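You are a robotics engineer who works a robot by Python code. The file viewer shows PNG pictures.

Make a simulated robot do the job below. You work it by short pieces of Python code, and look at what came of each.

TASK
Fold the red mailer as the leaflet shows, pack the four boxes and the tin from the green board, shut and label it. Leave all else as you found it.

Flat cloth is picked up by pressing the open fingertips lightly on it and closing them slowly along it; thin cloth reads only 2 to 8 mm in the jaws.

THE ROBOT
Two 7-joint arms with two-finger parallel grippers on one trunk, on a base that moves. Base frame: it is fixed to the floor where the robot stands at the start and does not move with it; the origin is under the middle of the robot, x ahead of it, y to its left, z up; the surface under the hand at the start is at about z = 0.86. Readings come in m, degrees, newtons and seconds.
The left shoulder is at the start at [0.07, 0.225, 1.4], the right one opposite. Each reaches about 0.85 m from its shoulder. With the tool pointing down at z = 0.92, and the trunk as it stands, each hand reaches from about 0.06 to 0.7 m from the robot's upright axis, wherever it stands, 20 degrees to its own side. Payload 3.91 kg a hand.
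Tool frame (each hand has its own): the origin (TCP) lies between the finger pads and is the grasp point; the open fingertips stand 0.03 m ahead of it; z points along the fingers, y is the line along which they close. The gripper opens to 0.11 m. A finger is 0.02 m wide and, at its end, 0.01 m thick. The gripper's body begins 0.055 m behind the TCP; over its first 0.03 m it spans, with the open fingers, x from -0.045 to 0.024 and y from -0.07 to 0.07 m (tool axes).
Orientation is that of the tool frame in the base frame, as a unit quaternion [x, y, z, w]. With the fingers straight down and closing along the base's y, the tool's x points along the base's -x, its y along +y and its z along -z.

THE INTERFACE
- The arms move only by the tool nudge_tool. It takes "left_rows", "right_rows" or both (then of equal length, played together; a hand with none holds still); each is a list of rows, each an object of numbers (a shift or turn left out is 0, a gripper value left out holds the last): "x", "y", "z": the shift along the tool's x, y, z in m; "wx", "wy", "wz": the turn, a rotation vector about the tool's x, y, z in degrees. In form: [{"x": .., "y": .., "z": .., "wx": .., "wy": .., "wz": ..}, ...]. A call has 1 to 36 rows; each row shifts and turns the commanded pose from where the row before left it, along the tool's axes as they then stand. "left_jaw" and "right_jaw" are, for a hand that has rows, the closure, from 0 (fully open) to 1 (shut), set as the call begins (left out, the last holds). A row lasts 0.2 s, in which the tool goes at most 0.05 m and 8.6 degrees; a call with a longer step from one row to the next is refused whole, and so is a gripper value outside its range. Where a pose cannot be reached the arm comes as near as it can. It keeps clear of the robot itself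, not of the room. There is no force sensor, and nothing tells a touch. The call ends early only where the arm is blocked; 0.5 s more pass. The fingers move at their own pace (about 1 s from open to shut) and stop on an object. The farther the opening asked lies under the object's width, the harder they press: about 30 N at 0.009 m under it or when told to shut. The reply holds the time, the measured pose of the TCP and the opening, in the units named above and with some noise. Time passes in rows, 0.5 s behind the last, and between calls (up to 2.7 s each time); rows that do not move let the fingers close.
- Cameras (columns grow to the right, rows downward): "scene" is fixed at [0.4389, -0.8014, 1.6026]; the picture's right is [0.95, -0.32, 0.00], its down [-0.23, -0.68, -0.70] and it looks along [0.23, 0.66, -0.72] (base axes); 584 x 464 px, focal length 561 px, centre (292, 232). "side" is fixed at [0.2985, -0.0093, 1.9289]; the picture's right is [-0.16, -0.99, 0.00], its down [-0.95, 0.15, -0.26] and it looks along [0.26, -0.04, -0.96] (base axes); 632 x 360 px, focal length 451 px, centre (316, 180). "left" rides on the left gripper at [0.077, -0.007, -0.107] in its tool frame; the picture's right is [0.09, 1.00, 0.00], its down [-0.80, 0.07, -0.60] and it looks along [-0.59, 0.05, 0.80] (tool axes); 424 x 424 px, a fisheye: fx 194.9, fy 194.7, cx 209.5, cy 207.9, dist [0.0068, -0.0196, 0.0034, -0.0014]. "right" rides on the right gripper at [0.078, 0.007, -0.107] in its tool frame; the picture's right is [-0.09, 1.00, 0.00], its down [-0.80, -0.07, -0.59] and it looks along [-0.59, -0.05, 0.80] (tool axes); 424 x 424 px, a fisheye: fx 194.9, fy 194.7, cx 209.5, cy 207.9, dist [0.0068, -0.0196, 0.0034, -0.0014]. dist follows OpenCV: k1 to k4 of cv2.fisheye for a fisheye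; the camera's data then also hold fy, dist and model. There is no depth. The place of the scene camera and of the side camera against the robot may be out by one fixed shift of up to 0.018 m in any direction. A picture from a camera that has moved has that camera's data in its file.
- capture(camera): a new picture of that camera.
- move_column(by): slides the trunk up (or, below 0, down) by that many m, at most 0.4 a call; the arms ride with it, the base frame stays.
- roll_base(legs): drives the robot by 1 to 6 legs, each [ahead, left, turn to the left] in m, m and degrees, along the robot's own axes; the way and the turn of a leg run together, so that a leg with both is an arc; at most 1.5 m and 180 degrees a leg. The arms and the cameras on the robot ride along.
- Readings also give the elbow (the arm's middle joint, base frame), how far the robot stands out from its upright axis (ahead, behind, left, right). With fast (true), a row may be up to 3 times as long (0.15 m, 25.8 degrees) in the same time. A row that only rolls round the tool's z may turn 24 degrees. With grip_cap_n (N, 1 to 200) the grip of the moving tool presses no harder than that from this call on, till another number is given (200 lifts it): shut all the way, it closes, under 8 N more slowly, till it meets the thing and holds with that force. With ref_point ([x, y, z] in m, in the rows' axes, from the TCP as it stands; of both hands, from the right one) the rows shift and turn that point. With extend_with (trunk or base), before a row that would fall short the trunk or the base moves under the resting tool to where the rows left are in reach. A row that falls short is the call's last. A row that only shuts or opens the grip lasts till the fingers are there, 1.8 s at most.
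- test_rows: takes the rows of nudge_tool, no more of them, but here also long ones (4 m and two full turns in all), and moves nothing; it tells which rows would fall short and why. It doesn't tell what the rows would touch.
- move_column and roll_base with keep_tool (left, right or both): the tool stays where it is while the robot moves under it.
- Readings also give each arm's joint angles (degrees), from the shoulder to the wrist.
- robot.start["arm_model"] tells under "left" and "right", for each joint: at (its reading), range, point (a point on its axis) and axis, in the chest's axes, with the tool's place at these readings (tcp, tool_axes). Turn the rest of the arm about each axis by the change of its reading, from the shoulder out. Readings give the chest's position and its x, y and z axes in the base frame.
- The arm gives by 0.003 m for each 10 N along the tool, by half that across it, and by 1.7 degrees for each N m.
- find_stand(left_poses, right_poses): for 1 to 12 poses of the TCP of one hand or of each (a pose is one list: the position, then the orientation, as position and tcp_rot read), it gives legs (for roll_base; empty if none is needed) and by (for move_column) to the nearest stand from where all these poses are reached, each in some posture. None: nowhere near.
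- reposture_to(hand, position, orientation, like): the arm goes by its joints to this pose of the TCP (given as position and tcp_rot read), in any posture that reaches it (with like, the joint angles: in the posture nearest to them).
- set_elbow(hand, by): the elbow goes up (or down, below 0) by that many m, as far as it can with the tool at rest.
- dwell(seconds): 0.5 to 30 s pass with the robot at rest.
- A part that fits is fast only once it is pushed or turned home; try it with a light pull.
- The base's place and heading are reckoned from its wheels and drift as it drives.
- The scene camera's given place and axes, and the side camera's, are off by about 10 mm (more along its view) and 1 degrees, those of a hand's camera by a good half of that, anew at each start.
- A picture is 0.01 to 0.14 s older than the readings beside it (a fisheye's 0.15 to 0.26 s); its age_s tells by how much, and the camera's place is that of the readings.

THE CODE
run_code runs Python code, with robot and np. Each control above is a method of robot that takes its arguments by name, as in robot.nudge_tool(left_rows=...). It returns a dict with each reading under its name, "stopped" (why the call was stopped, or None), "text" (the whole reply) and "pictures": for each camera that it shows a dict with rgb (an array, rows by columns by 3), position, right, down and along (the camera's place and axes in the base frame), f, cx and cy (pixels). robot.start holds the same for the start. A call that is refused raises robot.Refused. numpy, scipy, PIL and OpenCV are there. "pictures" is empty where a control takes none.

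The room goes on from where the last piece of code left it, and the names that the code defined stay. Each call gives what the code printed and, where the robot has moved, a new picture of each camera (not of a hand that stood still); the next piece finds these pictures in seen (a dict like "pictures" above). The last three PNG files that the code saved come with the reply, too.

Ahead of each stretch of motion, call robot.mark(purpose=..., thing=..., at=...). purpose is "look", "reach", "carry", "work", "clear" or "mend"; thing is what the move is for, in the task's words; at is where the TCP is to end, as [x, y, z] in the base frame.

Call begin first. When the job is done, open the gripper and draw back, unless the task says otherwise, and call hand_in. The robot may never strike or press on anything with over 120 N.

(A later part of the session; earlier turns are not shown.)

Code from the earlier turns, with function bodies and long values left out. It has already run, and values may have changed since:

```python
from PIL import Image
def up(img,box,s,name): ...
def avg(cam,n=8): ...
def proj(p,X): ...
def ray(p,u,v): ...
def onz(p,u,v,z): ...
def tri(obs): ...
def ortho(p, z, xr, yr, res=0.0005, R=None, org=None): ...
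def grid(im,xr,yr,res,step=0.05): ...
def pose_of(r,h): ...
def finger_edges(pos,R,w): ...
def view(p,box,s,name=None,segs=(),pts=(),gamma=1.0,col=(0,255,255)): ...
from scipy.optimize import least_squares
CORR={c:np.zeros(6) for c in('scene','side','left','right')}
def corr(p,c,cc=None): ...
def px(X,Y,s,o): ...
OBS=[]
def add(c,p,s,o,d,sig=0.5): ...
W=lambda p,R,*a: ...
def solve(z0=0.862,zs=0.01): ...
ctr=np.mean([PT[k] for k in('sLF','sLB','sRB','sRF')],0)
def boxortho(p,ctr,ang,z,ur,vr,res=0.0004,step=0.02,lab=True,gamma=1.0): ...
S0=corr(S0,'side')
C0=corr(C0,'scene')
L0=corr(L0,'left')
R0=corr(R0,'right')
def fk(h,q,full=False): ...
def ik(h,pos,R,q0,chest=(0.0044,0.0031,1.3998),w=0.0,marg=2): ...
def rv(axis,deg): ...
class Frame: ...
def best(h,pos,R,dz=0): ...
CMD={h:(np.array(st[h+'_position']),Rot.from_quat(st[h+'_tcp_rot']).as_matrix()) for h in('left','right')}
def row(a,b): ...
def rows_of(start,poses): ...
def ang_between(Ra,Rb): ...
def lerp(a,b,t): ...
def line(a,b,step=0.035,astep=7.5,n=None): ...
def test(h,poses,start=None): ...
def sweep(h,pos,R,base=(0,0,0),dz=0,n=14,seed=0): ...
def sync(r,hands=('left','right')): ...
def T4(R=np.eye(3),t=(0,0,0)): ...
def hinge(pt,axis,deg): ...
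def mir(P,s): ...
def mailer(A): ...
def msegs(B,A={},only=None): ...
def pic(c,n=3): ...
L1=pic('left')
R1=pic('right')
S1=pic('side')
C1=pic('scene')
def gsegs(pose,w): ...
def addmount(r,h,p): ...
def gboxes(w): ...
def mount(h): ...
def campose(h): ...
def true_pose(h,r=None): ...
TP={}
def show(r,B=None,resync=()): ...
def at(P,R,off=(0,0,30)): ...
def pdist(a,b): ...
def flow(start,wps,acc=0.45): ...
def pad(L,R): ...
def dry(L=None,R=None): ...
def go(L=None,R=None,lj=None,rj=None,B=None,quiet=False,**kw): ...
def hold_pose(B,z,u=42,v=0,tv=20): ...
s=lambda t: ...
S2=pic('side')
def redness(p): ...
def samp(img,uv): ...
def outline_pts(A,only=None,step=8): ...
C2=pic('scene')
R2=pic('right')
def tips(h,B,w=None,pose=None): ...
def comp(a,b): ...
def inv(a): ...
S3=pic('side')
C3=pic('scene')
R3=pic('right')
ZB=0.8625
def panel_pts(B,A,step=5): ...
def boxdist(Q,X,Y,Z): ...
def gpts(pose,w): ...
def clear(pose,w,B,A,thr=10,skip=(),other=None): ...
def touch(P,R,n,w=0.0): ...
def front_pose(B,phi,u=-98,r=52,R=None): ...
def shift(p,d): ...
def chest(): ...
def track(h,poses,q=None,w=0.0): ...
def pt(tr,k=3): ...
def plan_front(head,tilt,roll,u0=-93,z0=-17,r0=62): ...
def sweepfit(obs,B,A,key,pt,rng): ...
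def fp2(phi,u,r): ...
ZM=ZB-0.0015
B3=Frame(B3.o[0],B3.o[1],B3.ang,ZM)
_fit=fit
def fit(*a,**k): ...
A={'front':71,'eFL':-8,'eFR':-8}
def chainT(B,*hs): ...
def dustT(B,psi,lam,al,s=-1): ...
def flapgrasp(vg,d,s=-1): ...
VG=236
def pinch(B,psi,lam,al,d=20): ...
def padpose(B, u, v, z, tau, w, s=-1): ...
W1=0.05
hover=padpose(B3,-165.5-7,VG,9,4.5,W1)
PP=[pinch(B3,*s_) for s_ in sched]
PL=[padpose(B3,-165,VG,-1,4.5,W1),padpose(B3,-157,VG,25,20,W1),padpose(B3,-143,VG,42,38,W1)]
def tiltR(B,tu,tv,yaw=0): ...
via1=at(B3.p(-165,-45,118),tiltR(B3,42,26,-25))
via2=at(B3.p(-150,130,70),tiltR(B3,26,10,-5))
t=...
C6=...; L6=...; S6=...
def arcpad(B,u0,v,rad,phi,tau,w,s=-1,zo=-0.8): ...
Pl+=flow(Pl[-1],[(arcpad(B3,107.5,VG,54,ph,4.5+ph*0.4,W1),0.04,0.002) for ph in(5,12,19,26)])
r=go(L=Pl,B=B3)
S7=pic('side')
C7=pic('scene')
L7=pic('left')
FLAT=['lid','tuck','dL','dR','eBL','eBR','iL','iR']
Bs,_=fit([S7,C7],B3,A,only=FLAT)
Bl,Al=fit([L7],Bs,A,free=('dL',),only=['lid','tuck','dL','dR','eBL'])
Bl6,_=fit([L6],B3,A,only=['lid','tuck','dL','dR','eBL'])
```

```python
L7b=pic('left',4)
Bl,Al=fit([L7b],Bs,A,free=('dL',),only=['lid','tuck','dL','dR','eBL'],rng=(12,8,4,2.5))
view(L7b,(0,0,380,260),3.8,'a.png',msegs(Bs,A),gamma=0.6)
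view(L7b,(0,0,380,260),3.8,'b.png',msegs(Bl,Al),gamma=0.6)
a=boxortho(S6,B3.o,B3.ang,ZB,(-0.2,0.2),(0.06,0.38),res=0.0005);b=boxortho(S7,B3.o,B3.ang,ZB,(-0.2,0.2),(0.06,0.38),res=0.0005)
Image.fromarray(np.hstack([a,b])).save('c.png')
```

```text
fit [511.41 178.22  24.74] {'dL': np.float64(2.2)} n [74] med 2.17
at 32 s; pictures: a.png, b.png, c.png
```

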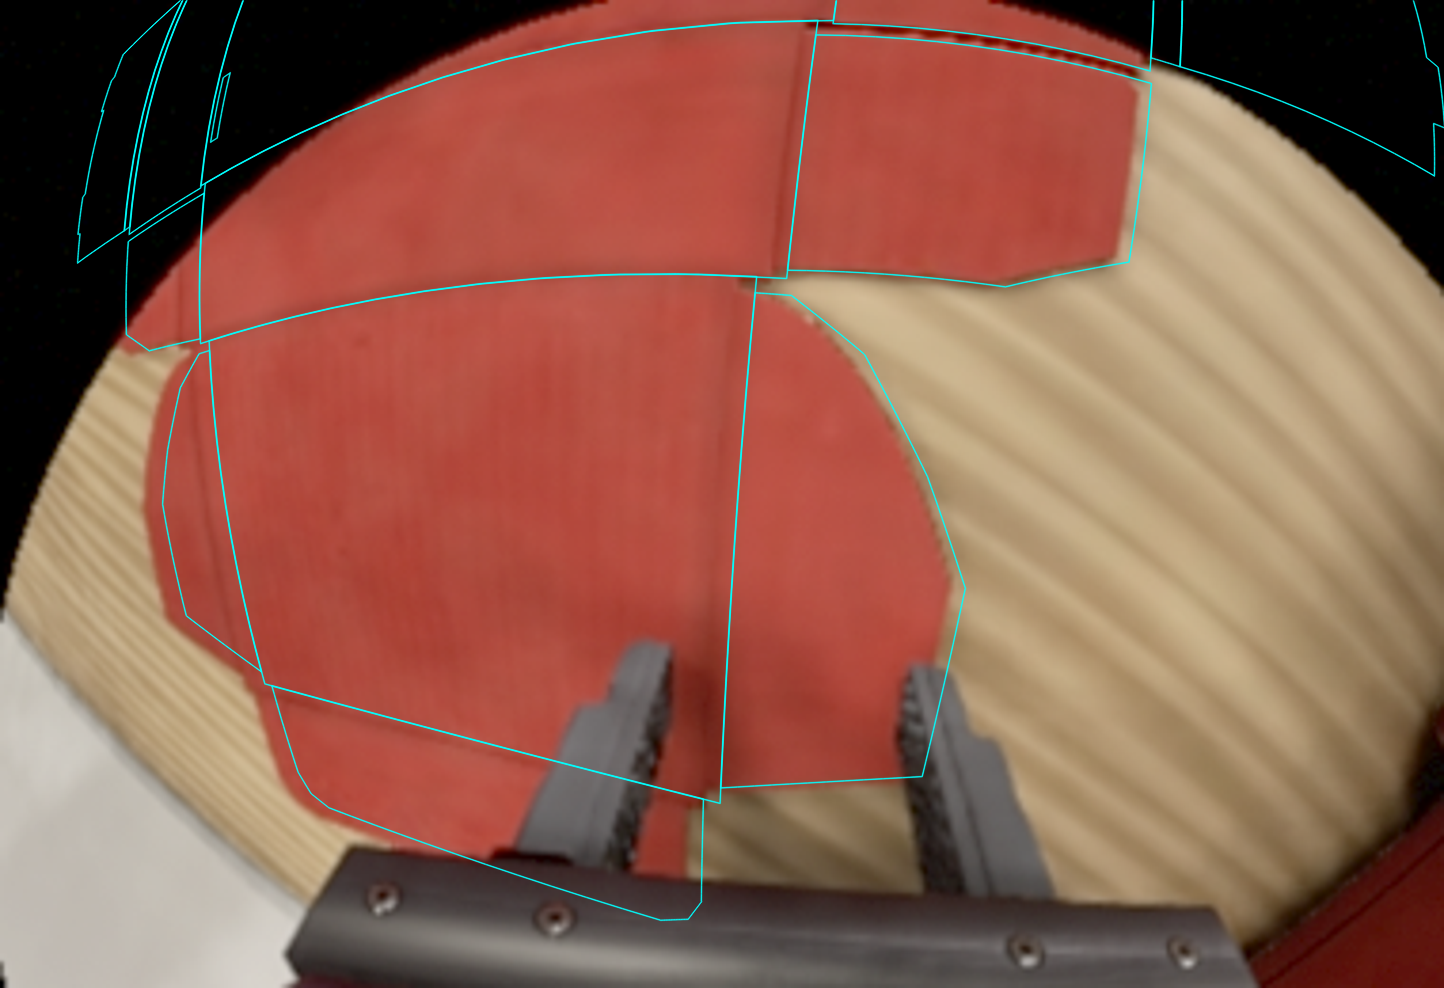

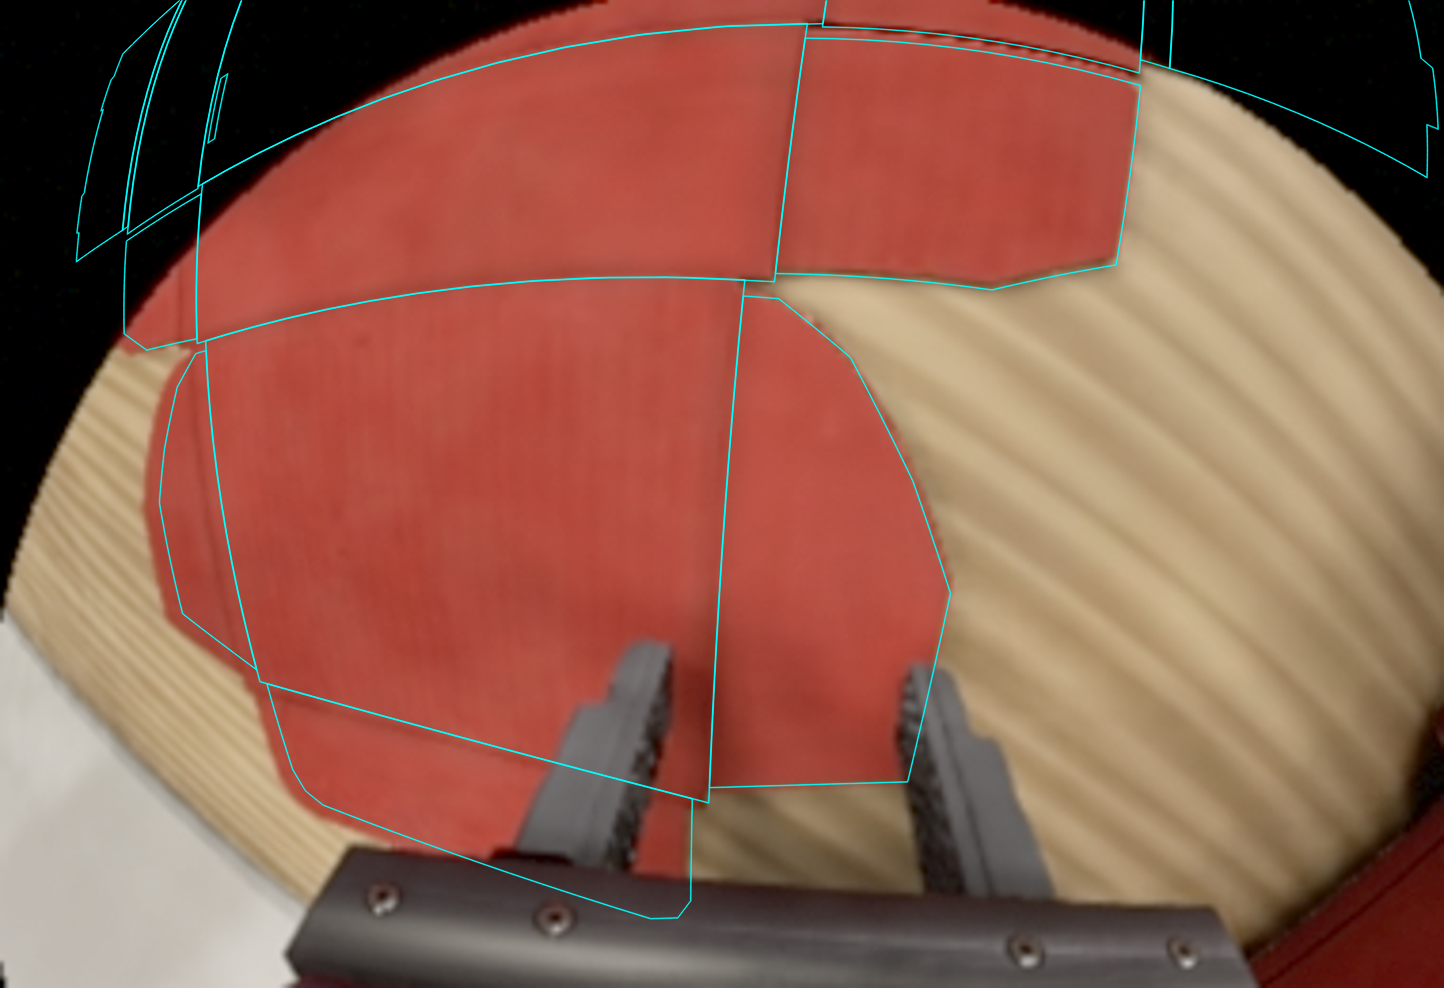

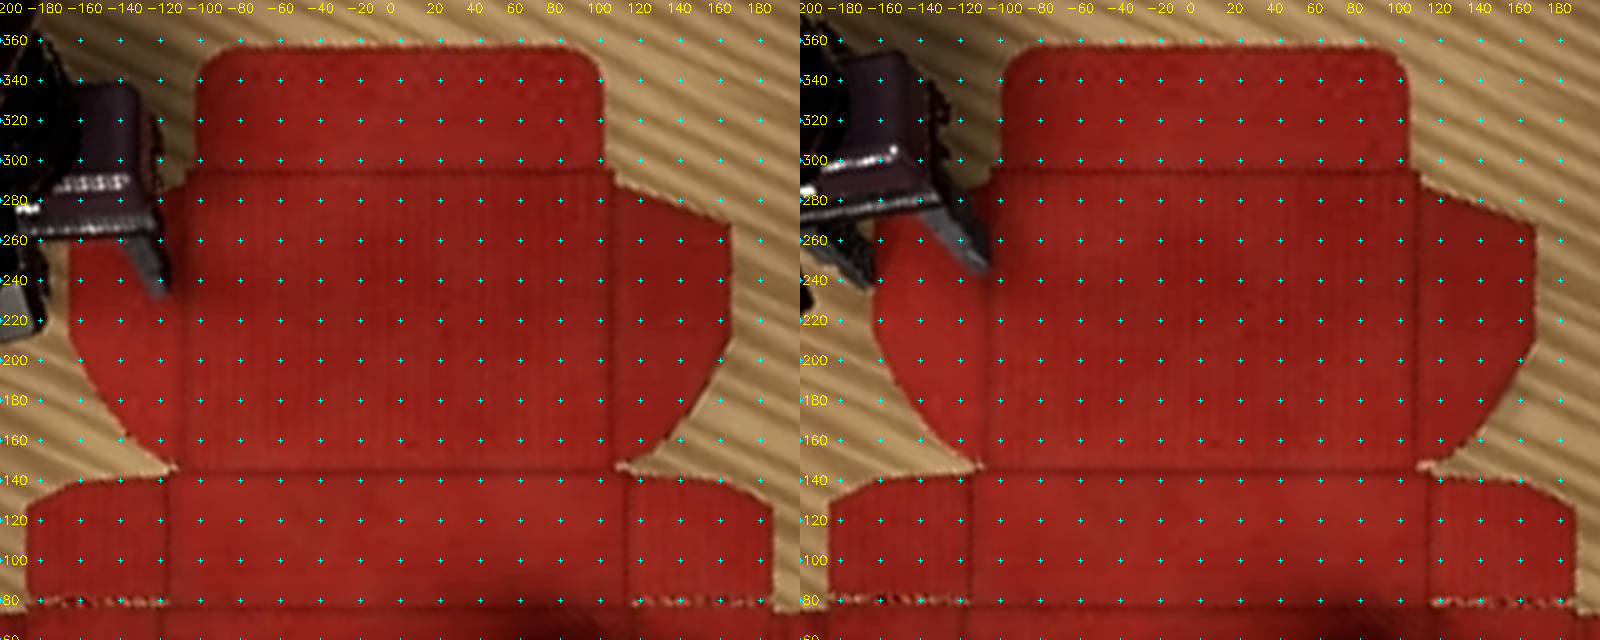

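```python
B4=Bs
def wallT(B,h,om,dv=0): return chainT(B,T4(t=(0,dv,h)),hinge((0,-76,0),(-1,0,0),om))
RG=np.array([[1,0,0],[0,0,-1],[0,1,0.]]).T
def wallgrasp(B,h,om,d=18,u=32,dv=0): return comp(wallT(B,h,om,dv),(np.array([u,-76-d-30,0])/1000,RG))
g0=wallgrasp(B4,0,71); gpre=wallgrasp(B4,0,71,d=84)
c=CMD['right']; up1=(shift(c,(-4,0,55))[0],lerp(c,gpre,0.25)[1])
Pr=flow(c,[(shift(c,(0,0,12)),0.08,0.004),(up1,0.2,0.02),(gpre,0.22,0.012),(g0,0.09)])
B5=Frame(0.462,0.15,9,ZM)
def lerpB(a,b,t): return Frame(*(a.o[:2]+(b.o[:2]-a.o[:2])*t),a.ang+(b.ang-a.ang)*t,a.o[2])
Plift=flow(g0,[(wallgrasp(lerpB(B4,B5,t),h,om),0.1,0.01) for t,h,om in((0.1,12,68),(0.4,35,58),(0.75,55,47),(1,66,40))])
preL=padpose(B5,-192,228,62,35,W1)
Pl=flow(CMD['left'],[(lerp(shift(CMD['left'],(0,0,25)),preL,0.4),0.1,0.01),(preL,0.1)])
print(len(Pr),len(Plift),len(Pl),dry(L=Pl,R=Pr+Plift))
for i,p in enumerate(Pr):
    c_=clear(p,0.11 if i<3 else 0.075 if i<5 else 0.04,B4,A)
    if c_: print(i,c_)
pt(track('right',Pr+Plift),3)
# blender jar
for z in(0.94,0.96): print(np.round(onz(C0,*px(548,152,5,(60,0)),z),3),np.round(onz(C0,*px(840,92,5,(60,0)),z),3),np.round(onz(C0,*px(650,97,5,(60,0)),z),3))
print(np.round(onz(C0,*px(565,270,5,(60,0)),0.865),3),np.round(onz(C0,*px(853,212,5,(60,0)),0.865),3))
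for p in (preL,padpose(B5,-185,228,8,42,W1)): print(np.round(p[0]-p[1][:,2]*0.19,3))
```

```text
17 11 8 every row is in reach
0 {'tip/base': 9.4, 'tip/table': 9.5}
9 {'tip/front': 1.0}
10 {'tip/front': 3.6}
16 {'tip/table': 7.9}
   [6, -2, -24, 96, -18, -82, 13] 0.0 0.0
   [7, -5, -21, 100, -28, -88, 1] 0.0 0.0
   [2, -6, -17, 107, -40, -92, -14] 0.0 0.0
   [-4, -8, -14, 114, -50, -96, -31] 0.0 0.0
   [-10, -11, -11, 120, -59, -98, -49] 0.0 0.0
   [-4, 2, -18, 112, -57, -87, -40] 0.0 0.0
   [-3, 15, -28, 117, -48, -79, -31] 0.0 0.0
   [11, 40, -56, 127, -21, -72, -20] 0.0 0.0
   [62, 43, -120, 131, 16, -76, -5] 0.0 0.0
   [84, 19, -146, 132, 23, -89, 24] 0.0 0.0
   [84, 19, -146, 132, 23, -89, 24] 0.0 0.0
[0.573 0.546 0.94 ] [0.725 0.56  0.94 ] [0.633 0.588 0.94 ]
[0.569 0.505 0.96 ] [0.716 0.517 0.96 ] [0.627 0.545 0.96 ]
[0.574 0.57  0.865] [0.73  0.579 0.865]
[0.641 0.48  1.118]
[0.638 0.495 1.049]
at 32 s; pictures: scene, side
```

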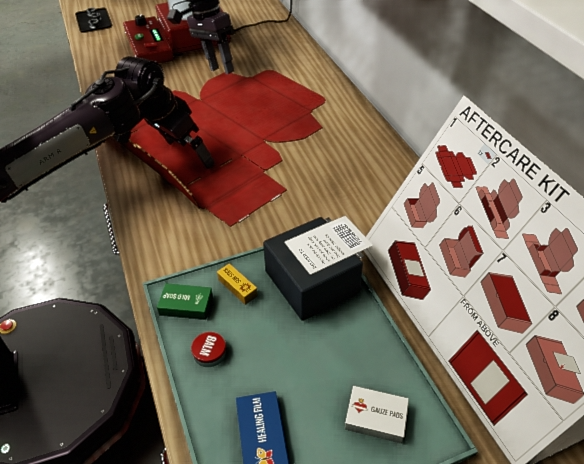

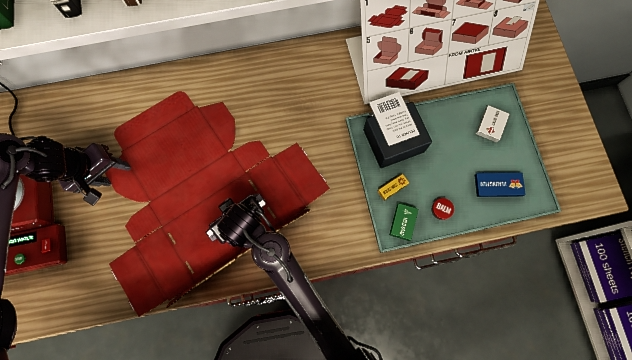

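```python
B5=Frame(0.495,0.135,16,ZM)
gpre=wallgrasp(B4,0,71,d=88)
up1=(shift(c,(-10,-2,78))[0],lerp(c,gpre,0.3)[1])
Pr=flow(c,[(shift(c,(0,0,12)),0.1,0.004),(up1,0.22,0.02),(gpre,0.22,0.012),(g0,0.1)])
Plift=flow(g0,[(wallgrasp(lerpB(B4,B5,t),h,om),0.1,0.01) for t,h,om in((0.1,12,68),(0.4,35,60),(0.75,58,50),(1,70,44))])
preL=padpose(B5,-192,228,62,35,W1)
Pl=flow(CMD['left'],[(lerp(shift(CMD['left'],(0,0,25)),preL,0.4),0.1,0.01),(preL,0.1)])
t=dry(L=Pl,R=Pr+Plift); print(len(Pr),len(Plift),len(Pl),t)
for i,p in enumerate(Pr):
    c_=clear(p,0.11 if i<3 else 0.075 if i<5 else 0.04,B4,A)
    if c_: print(i,c_)
pt(track('right',Pr+Plift),4)
for p in (preL,padpose(B5,-185,228,8,42,W1)): print(np.round(p[0]-p[1][:,2]*0.19,3))
if t.startswith('every'):
    robot.mark(purpose='reach',thing='red mailer, front wall',at=Pr[-1][0].tolist())
    r=go(L=Pl,R=Pr,rj=1-0.04/0.11,B=B4)
    R7=pic('right');C7=pic('scene');S7=pic('side')
    view(R7,(0,0,424,300),3.3,'a.png',msegs(B4,A),gamma=0.5)
    view(C7,(60,60,300,235),5.5,'b.png',msegs(B4,A,['front','eFR','eFL']),gamma=0.6)
```

```text
16 9 7 every row is in reach
8 {'tip/front': 9.3}
15 {'tip/table': 7.9}
   [6, -2, -24, 96, -18, -82, 13] 0.0 0.0
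   [5, -8, -18, 105, -34, -94, -8] 0.0 0.0
   [-3, -10, -14, 114, -48, -97, -31] 0.0 0.0
   [-9, -8, -12, 119, -58, -96, -48] 0.0 0.0
   [-3, 8, -23, 113, -52, -82, -37] 0.0 0.0
   [3, 38, -44, 127, -24, -69, -28] 0.0 0.0
   [25, 51, -90, 133, 44, -62, -56] 0.0 0.0
   [25, 51, -90, 133, 44, -62, -56] 0.0 0.0
[0.632 0.484 1.118]
[0.628 0.499 1.049]
left pos [0.6617 0.3774 0.963 ] ('box', [-114.8, 220.8, 102.0]) err [ 1.5 -1.2  1.1] rot [0.3 0.1 0.1] w 0.0501 q [57.2, 32.3, -41.8, 46.4, -79.0, -5.6, 104.0]
right pos [0.44   0.1097 0.9071] ('box', [33.5, -93.5, 46.1]) err [ 1.5 -1.9  0.7] rot [0.1 0.  0.1] w 0.0401 q [-4.8, 5.3, -21.8, 111.8, -45.3, -84.3, -46.8]
t 35.5 chest [0.0367, 0.1514, 1.3209] base [0.0292, 0.1534, -0.1]
at 36 s; pictures: scene, right, left, side, a.png, b.png
```

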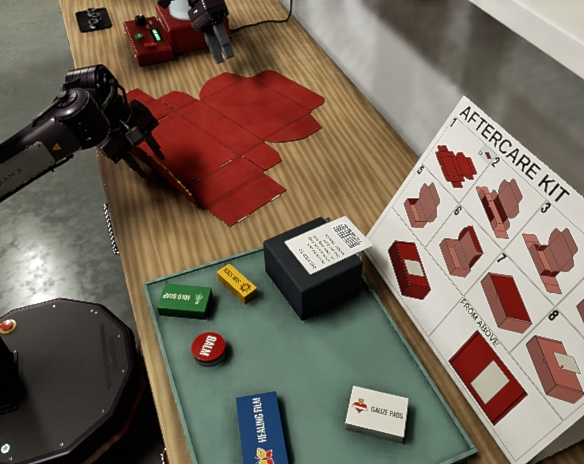

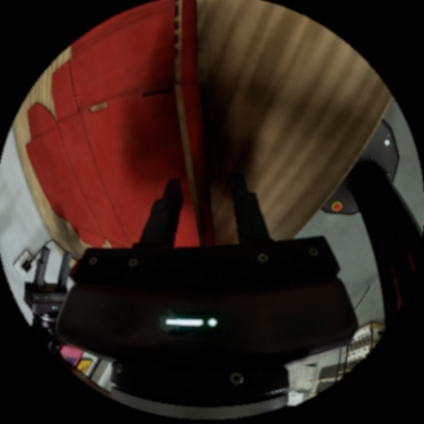

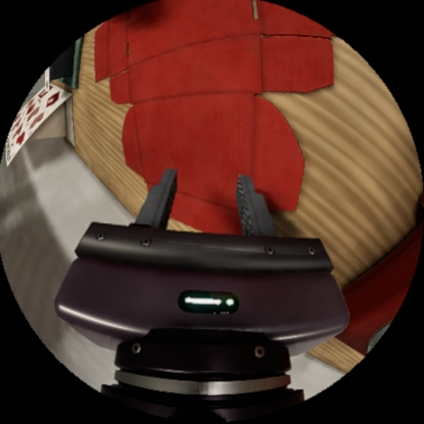

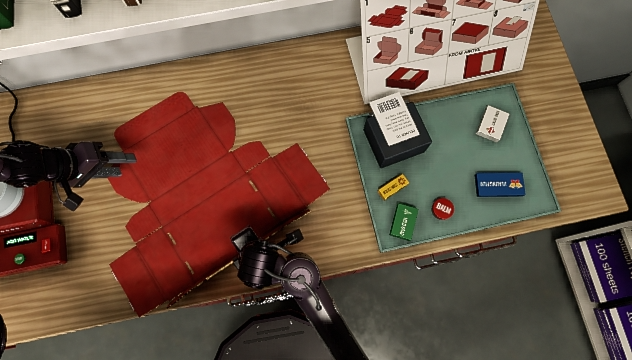

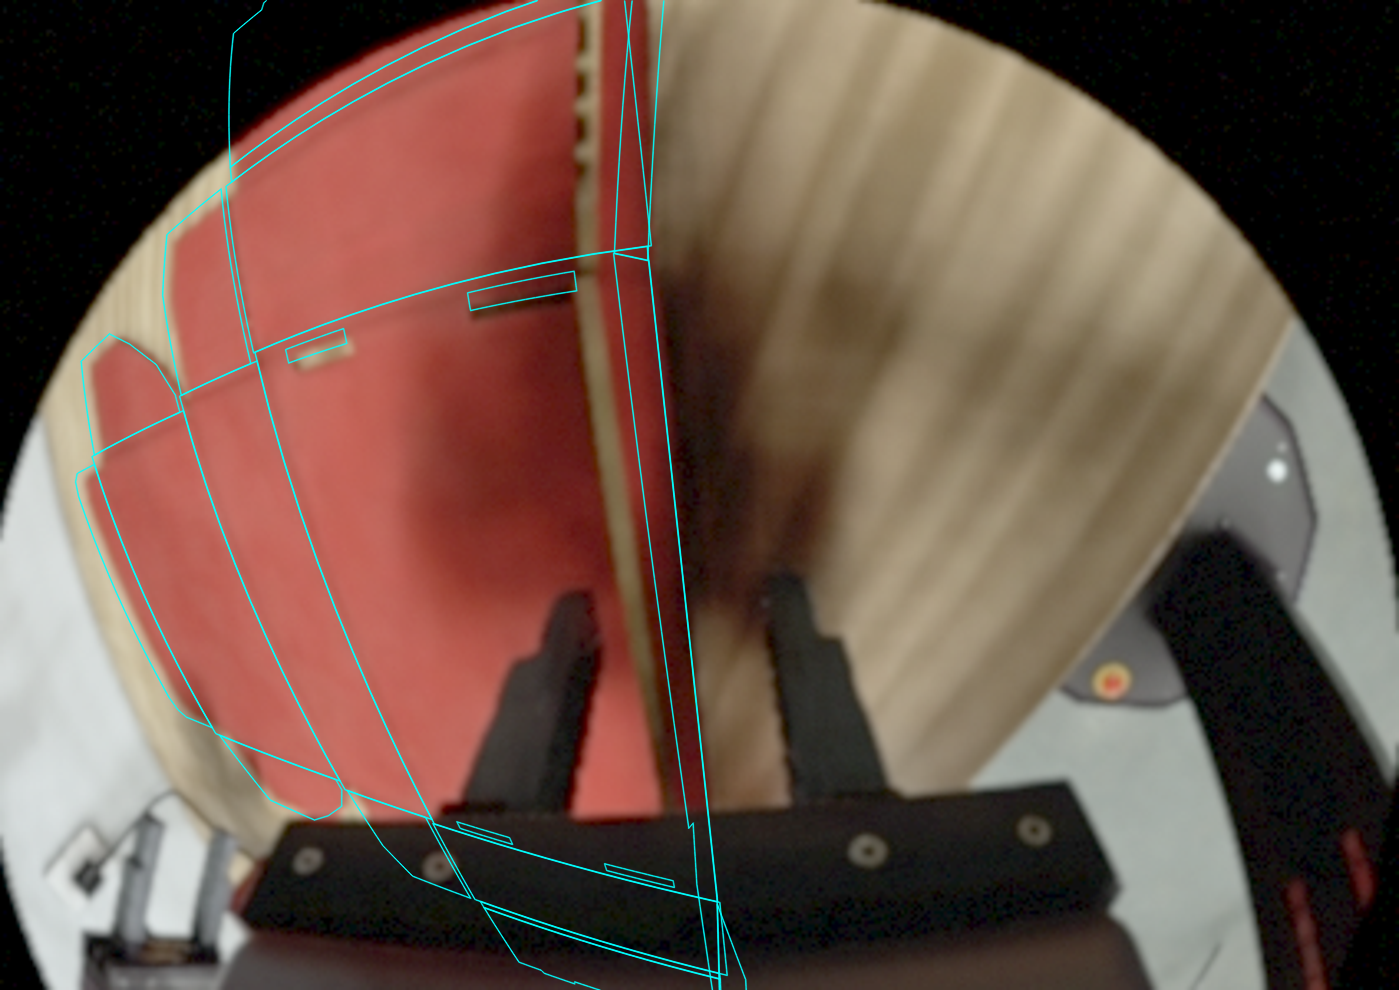

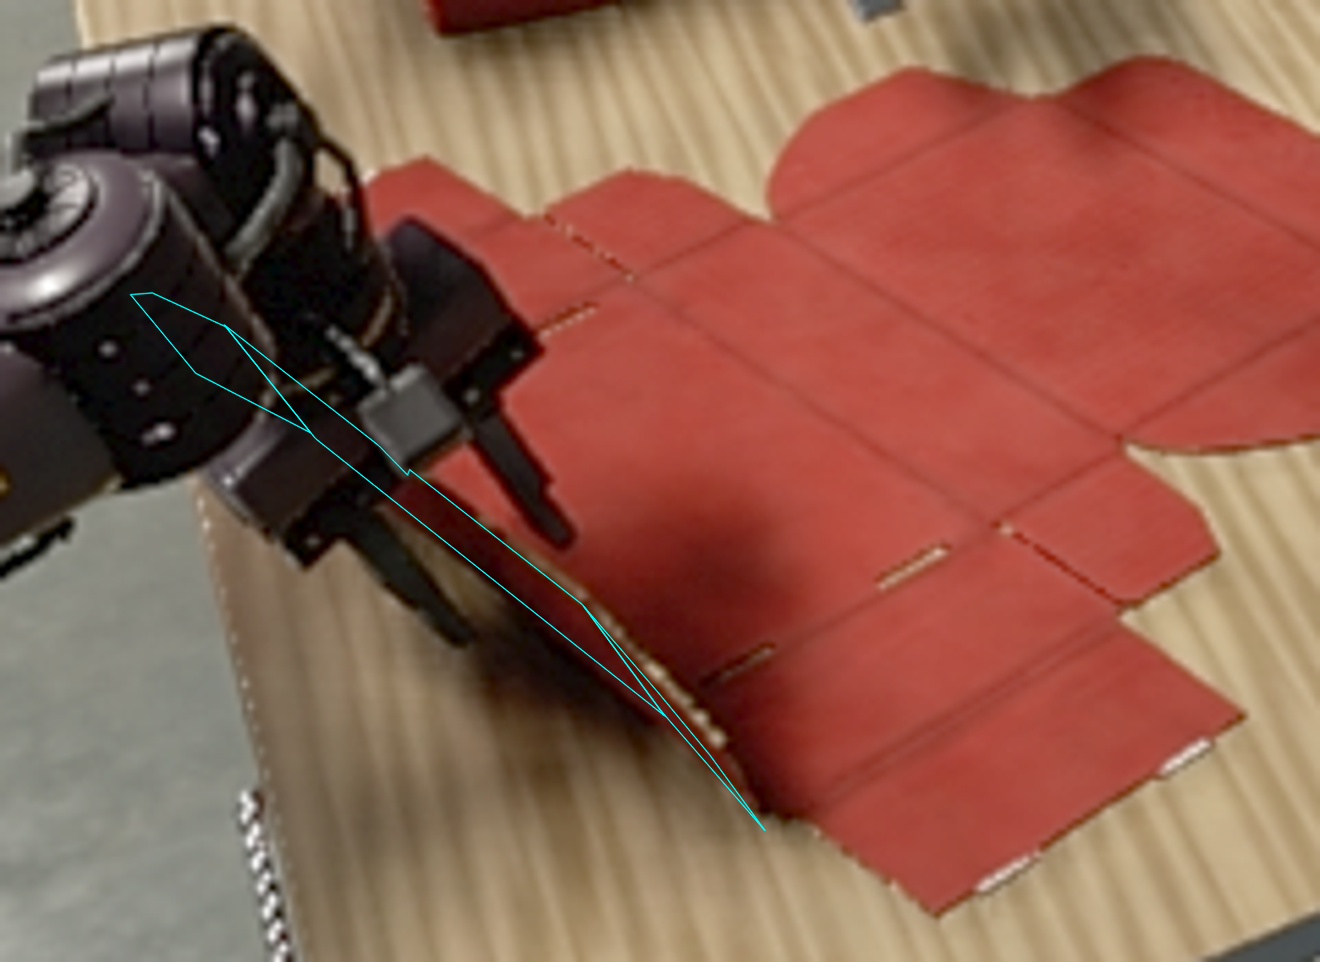

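```python
L8=pic('left')
def edge_meas(p,B,A,only,rr,zoff=1.5):
    S=outline_pts(A,only); M=mailer(A)
    a=np.array([M[k][i] for k,i,t in S]); b=np.array([M[k][(i+1)%len(M[k])] for k,i,t in S]); t=np.array([s[2] for s in S])[:,None]; c=np.array([M[k].mean(0) for k,i,t in S])
    Q=a+(b-a)*t+[0,0,zoff]; W=lambda q:B.o+q@B.M.T/1000
    X,X2,Cc=W(Q),W(Q+(b-a)*0.02),W(c)
    red=redness(p); lum=p['rgb'][...,1].astype(np.float32); uv=proj(p,X); tg=proj(p,X2)-uv; tg/=np.linalg.norm(tg,axis=1)[:,None]+1e-9; n=np.stack([tg[:,1],-tg[:,0]],1)
    n*=np.sign(((uv-proj(p,Cc))*n).sum(1))[:,None]
    ts=np.arange(-rr-2.5,rr+2.51,0.25); G=uv[:,None]+n[:,None]*ts[None,:,None]; pr=samp(red,G); pl=samp(lum,G); ok=[];tgt=[]
    for j in range(len(uv)):
        if not(3<uv[j,0]<red.shape[1]-3 and 3<uv[j,1]<red.shape[0]-3): continue
        g=pr[j,:-16]-pr[j,16:]; m=np.argmax(g)
        if g[m]<0.25 or pr[j,m]<0.45 or pl[j,m+16]<pl[j,m]+12: continue
        seg=pl[j,m:m+17]; mid=(seg[0]+seg[-1])/2; c=np.where((seg[:-1]<mid)&(seg[1:]>=mid))[0]
        if len(c)!=1: continue
        c=c[0]; ok.append(j); tgt.append(uv[j]+n[j]*(ts[m+c]+0.25*(mid-seg[c])/(seg[c+1]-seg[c])))
    return Q[ok],np.array(tgt),n[ok]
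ALLP=None; NOF=FLAT+['oL','oR']
sets=[(Frame(*ctr,34.37,ZM),ALLP,[('side',S0,0),('scene',C0,0),('left',L0,0),('right',R0,0),('left',L1,1),('right',R1,1),('side',S1,0),('scene',C1,0)]),
      (Frame(0.47832,0.16723,24.71,ZM),ALLP,[('side',S2,0),('scene',C2,0),('right',R2,1)]),
      (Frame(0.49992,0.17653,28.79,ZM),ALLP,[('side',S3,0),('scene',C3,0),('right',R3,1)]),
      (B3,FLAT,[('side',S6,0),('scene',C6,0),('left',L6,1)]),
      (B4,FLAT,[('side',S7,0),('scene',C7,0),('left',L7b,1),('left',L8,1),('right',R7,1)])]
cams=['scene','side','left','right']; hp=[(i,j) for i,s_ in enumerate(sets) for j,(c,p,o) in enumerate(s_[2]) if c in('left','right')]
# fingertip marks: hand cameras in their tool frame, fixed cameras in the base frame
FH=[]
for c,p,L_ in(('left',L0,[((10,-55,30),(361,139)),((-10,-55,30),(368,240)),((10,55,30),(1013,193)),((-10,55,30),(990,280))]),('right',R0,[((10,-55,30),(348,217)),((-10,-55,30),(370,305)),((10,55,30),(1029,160)),((-10,55,30),(1020,255))])):
    for q,uv in L_: FH.append((c,p,np.array(q)/1000,np.array(px(*uv,5,(70,140)))))
for q,uv in(((10,-25,30),(527,625)),((10,25,30),(805,650))): FH.append(('left',L7,np.array(q)/1000,np.array(px(*uv,4.5,(60,30)))))
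for q,uv in(((10,-20,30),(590,590)),((10,20,30),(772,573))): FH.append(('right',R7,np.array(q)/1000,np.array(px(*uv,3.3,(0,0)))))
FW=[o for o in OBS if not isinstance(o[2],str) and o[0] in('scene','side')]
def toolof(c,p):
    raw=p.get('raw',p); M=np.stack([raw['right'],raw['down'],raw['along']],1); t,Rm=mount(c); R=M@Rm.T; return raw['position']-R@t,R
x=np.r_[np.concatenate([CORR[c] for c in cams]),0,0,0,1.0,0,np.concatenate([[s_[0].o[0],s_[0].o[1],s_[0].ang] for s_ in sets]),np.zeros(6*len(hp))]
def unpack(x,i,j):
    c,p,o=sets[i][2][j]; k=cams.index(c); cc=x[6*k:6*k+6].copy()
    if (i,j) in hp: m=29+3*len(sets)+6*hp.index((i,j)); cc=cc+x[m:m+6]
    q=corr(p,c,cc)
    if o:
        Ro=rv([0,0,1],np.degrees(x[26])); piv=np.array([0.5,0.15,0]); q['position']=piv+Ro@(q['position']-piv)+[x[24],x[25],0]
        for kk in('right','down','along'): q[kk]=Ro@q[kk]
    b=x[29+3*i:32+3*i]; return q,Frame(b[0],b[1],b[2],ZM+x[28])
for rr in(7,4,2.5):
    E={(i,j):edge_meas(*unpack(x,i,j),A if s_[1] else {},s_[1],rr) for i,s_ in enumerate(sets) for j in range(len(s_[2]))}
    def f(x):
        res=[]
        for (i,j),(Q,tg,n) in E.items():
            q,Bx=unpack(x,i,j); res.append(((proj(q,Bx.o+(Q*[x[27],x[27],1])@Bx.M.T/1000)-tg)*n).sum(1)/0.6)
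        for c,p,q,uv in FH:
            k=cams.index(c); t,R=toolof(c,p); res.append((proj(corr(p,c,x[6*k:6*k+6]),t+R@q)-uv)/0.8)
        for c,p,X,uv,sg in FW: k=cams.index(c); res.append((proj(corr(p,c,x[6*k:6*k+6]),X)-uv)/0.6)
        for k in range(4):
            sr,stt=(0.012,0.012) if k<2 else (0.008,0.005); res+=[x[6*k:6*k+3]/sr,x[6*k+3:6*k+6]/stt]
        res+=[x[24:26]/0.003,[x[26]/0.004,(x[27]-1)/0.005,x[28]/0.0003]]
        nz=x[29+3*len(sets):].reshape(-1,6); res+=[(nz[:,:3]/0.002).ravel(),(nz[:,3:]/0.0008).ravel()]
        return np.concatenate(res)
    sol=least_squares(f,x,loss='soft_l1',x_scale='jac',max_nfev=12); x=sol.x
for k,c in enumerate(cams): print(c,np.round(np.degrees(x[6*k:6*k+3]),2),np.round(x[6*k+3:6*k+6]*1000,1))
print('odo',np.round(x[24:26]*1000,1),np.degrees(x[26]),'scale',x[27],'dz',x[28]); print(np.round(x[29:29+15].reshape(-1,3),4))
nz=x[29+3*len(sets):].reshape(-1,6); print(np.round(np.c_[np.degrees(nz[:,:3]),nz[:,3:]*1000],1)); print(np.median(np.abs(sol.fun)))
XCAL=x
```

```text
scene [-0.16 -0.31  0.39] [-5.8 11.4 20. ]
side [-0.06  0.47  0.17] [-9.3  5.1 19.9]
left [-0.65  0.49 -0.26] [ 0.9  1.8 -7.6]
right [-0.5  -0.34 -0.19] [ 3.4 -3.7 -0.4]
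odo [-0.6  0.2] 0.0639462537456316 scale 0.9996932372862222 dz -0.001259655346276767
[[ 0.5331  0.1898 34.4873]
 [ 0.4774  0.1679 24.7732]
 [ 0.4988  0.1773 28.8355]
 [ 0.5087  0.1809 25.5956]
 [ 0.5084  0.1803 25.2156]]
[[-0.1 -0.2 -0.1  0.  -1.  -0.5]
 [-0.   0.   0.   1.2  2.  -0.4]
 [-0.1 -0.   0.1 -2.1  0.8 -4.5]
 [-0.1 -0.1  0.  -0.4 -0.3 -3.1]
 [-0.1  0.1  0.   0.4 -0.4 -0.1]
 [ 0.   0.  -0.  -1.6  0.8  0.5]
 [ 0.   0.  -0.1 -0.8  1.4 -0.3]
 [-0.   0.4  0.4  2.4 -2.4  3.7]
 [ 0.5  0.  -0.1  0.5  2.1 -0.3]
 [ 0.1 -0.1 -0.1  0.1  0.9 -0.1]]
0.4019040186135592
at 36 s; pictures: none, as the robot has not moved
```

```python
for k,c_ in enumerate(cams): CORR[c_]=XCAL[6*k:6*k+6].copy()
def grip(lj=None,rj=None,n=1,B=None,**kw):
    return go(L=[CMD['left']]*n if lj is not None else None,R=[CMD['right']]*n if rj is not None else None,lj=lj,rj=rj,B=B,**kw)
robot.mark(purpose='reach',thing='red mailer, front wall',at=CMD['right'][0].tolist())
r=grip(rj=1.0,B=B4)
if 0.0003<r['right_gripper_width']<0.006 or True:
    robot.mark(purpose='carry',thing='red mailer',at=Plift[-1][0].tolist())
    r=go(R=Plift,B=B5)
L9=pic('left');C9=pic('scene');S9=pic('side')
view(L9,(0,0,424,300),3.3,'a.png',msegs(B5,A),gamma=0.6)
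view(C9,(60,40,360,250),4.8,'b.png',msegs(B5,A),gamma=0.6);
```

```text
left pos [0.6616 0.3774 0.9628] ('box', [-114.8, 220.8, 101.8]) err [ 1.5 -1.3  0.9] rot [0.3 0.1 0.1] w 0.0501 q [57.2, 32.2, -41.8, 46.3, -79.0, -5.6, 104.0]
right pos [0.4404 0.1105 0.9063] ('box', [33.0, -92.8, 45.3]) err [ 1.  -1.2 -0.1] rot [-0.   0.   0.1] w 0.0022 q [-4.8, 5.3, -21.9, 111.8, -45.2, -84.4, -46.6]
t 37.0 chest [0.0367, 0.1514, 1.3209] base [0.0292, 0.1534, -0.1]
left pos [0.662  0.3786 0.9628] ('box', [-188.2, 227.7, 101.8]) err [ 0.6 -0.3  0.8] rot [0.2 0.3 0.1] w 0.0501 q [57.3, 32.3, -41.7, 46.6, -79.2, -5.6, 104.2]
right pos [0.3948 0.072  0.9651] ('box', [32.9, -113.7, 104.1]) err [ 0.9 -3.2  0.8] rot [-0.1  0.2 -0.1] w 0.0022 q [33.0, 51.8, -99.0, 133.9, 48.6, -63.1, -54.7]
t 39.9 chest [0.0355, 0.151, 1.3184] base [0.0292, 0.1534, -0.1]
at 40 s; pictures: scene, right, side, a.png, b.png
```

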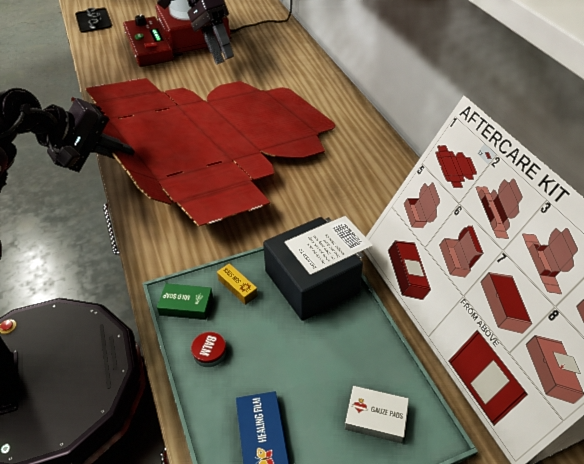

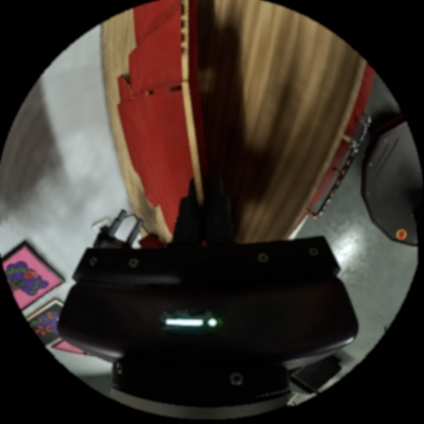

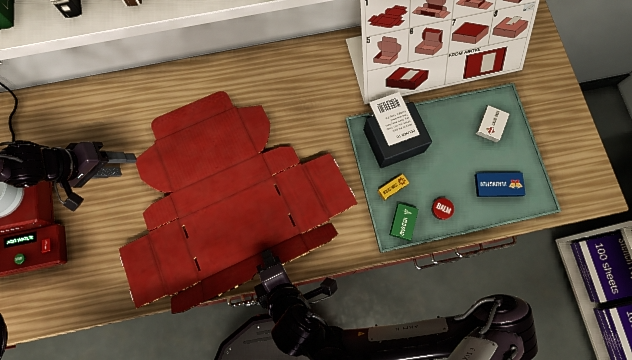

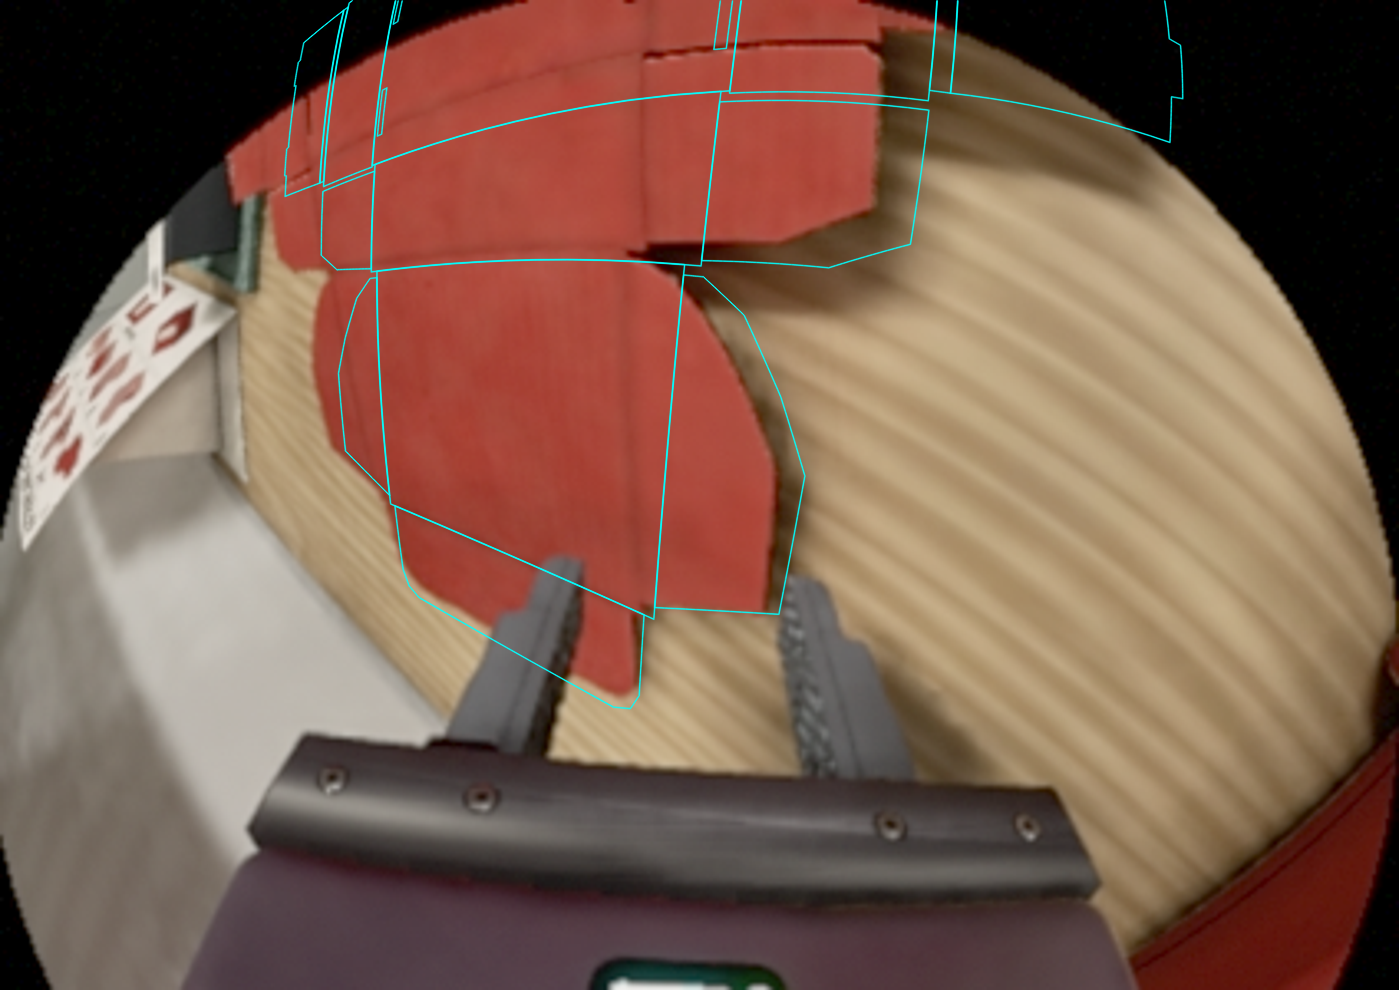

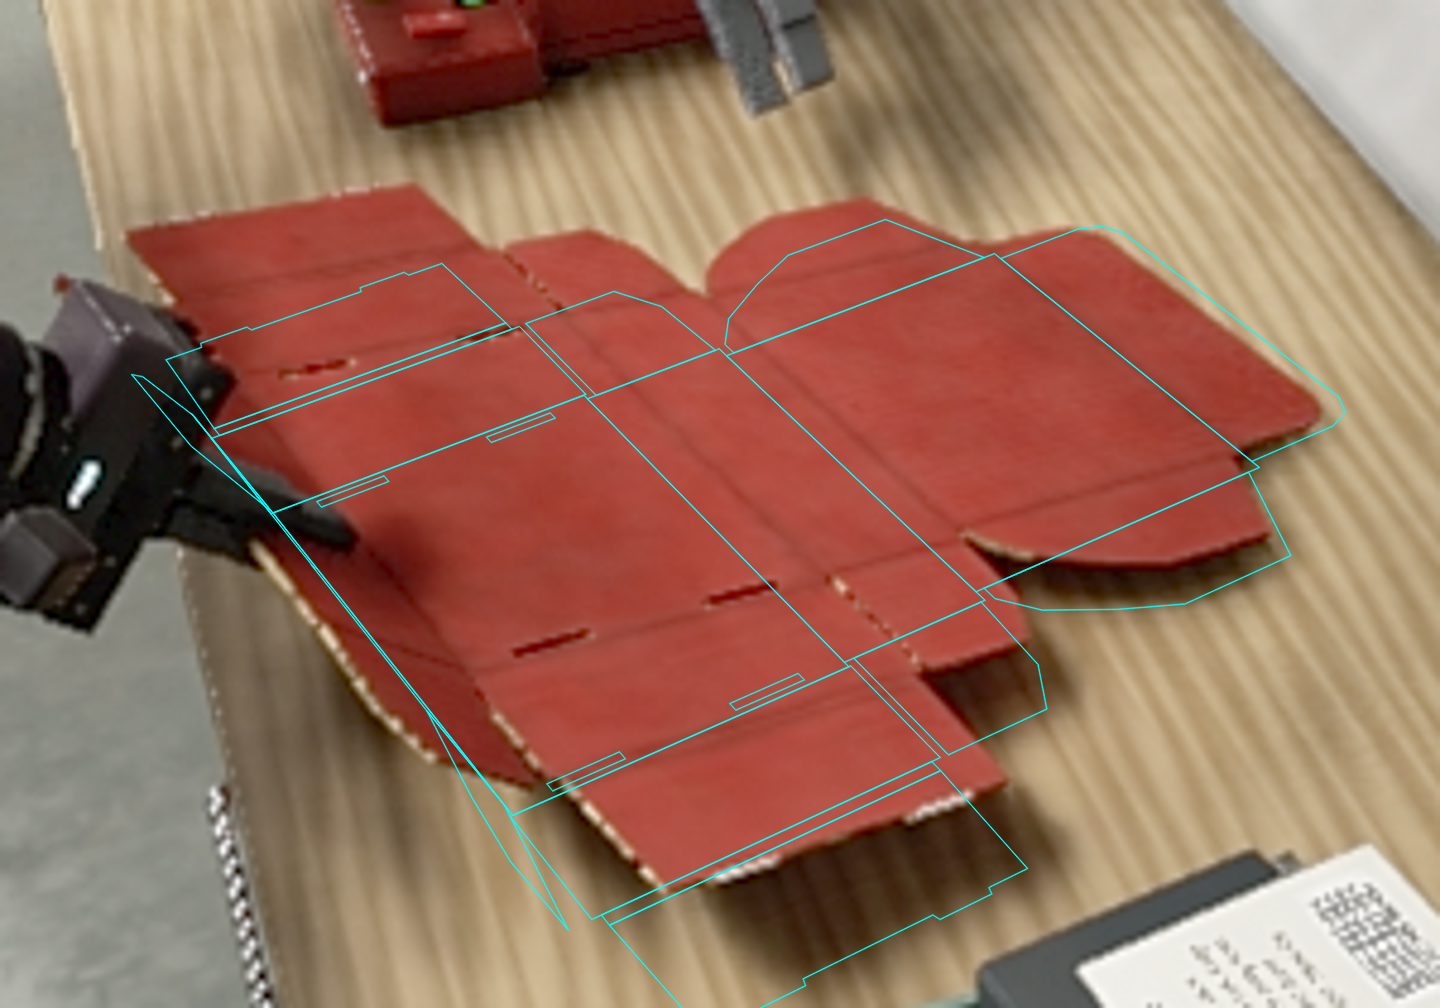

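```python
_mailer=mailer
def GT(A): return T4(t=(0,0,A.get('h',0.)))@hinge((0,-76,0),(1,0,0),A.get('pitch',0.))@hinge((32,0,0),(0,1,0),A.get('roll',0.))
def mailer(A):
    M=_mailer(A)
    if not any(k in A for k in('h','pitch','roll')): return M
    G=GT(A); return {k:v@G[:3,:3].T+G[:3,3] for k,v in M.items()}
def fit(*a,**k): k.setdefault('zoff',1.2); return _fit(*a,**k)
A9=dict(front=35,h=70,pitch=-9)
B9,A9=fit([S9,C9,L9],B5,A9,free=('h','pitch','roll','back','lid','tuck','oL','oR'),only=FLAT+['oL','oR'],rng=(10,6,4,2.5))
M=mailer(A9); print(np.round(M['dL'],1)); print(np.round([B5.inv(B9.p(*q)) for q in M['dL']],1))
view(L9,(0,0,424,300),3.3,'a.png',msegs(B9,A9),gamma=0.6)
view(C9,(60,40,360,250),4.8,'b.png',msegs(B9,A9),gamma=0.6);
```

```text
fit [492.58 135.16  16.23] {'h': np.float64(67.1), 'pitch': np.float64(-9.0), 'roll': np.float64(0.3), 'back': np.float64(-1.9), 'lid': np.float64(2.2), 'tuck': np.float64(-0.2), 'oL': np.float64(-0.4), 'oR': np.float64(1.3)} n [183, 153, 86] med 0.33
[[-107.5  146.    30.5]
 [-116.   146.    30.6]
 [-134.   157.9   28.9]
 [-152.   183.6   25. ]
 [-165.5  208.3   21.3]
 [-165.5  263.6   12.8]
 [-107.5  284.4    9.3]]
[[-108.9  143.3   30.5]
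 [-117.4  143.2   30.6]
 [-135.5  155.    28.9]
 [-153.6  180.7   25. ]
 [-167.2  205.3   21.3]
 [-167.4  260.7   12.8]
 [-109.5  281.6    9.3]]
at 40 s; pictures: a.png, b.png
```

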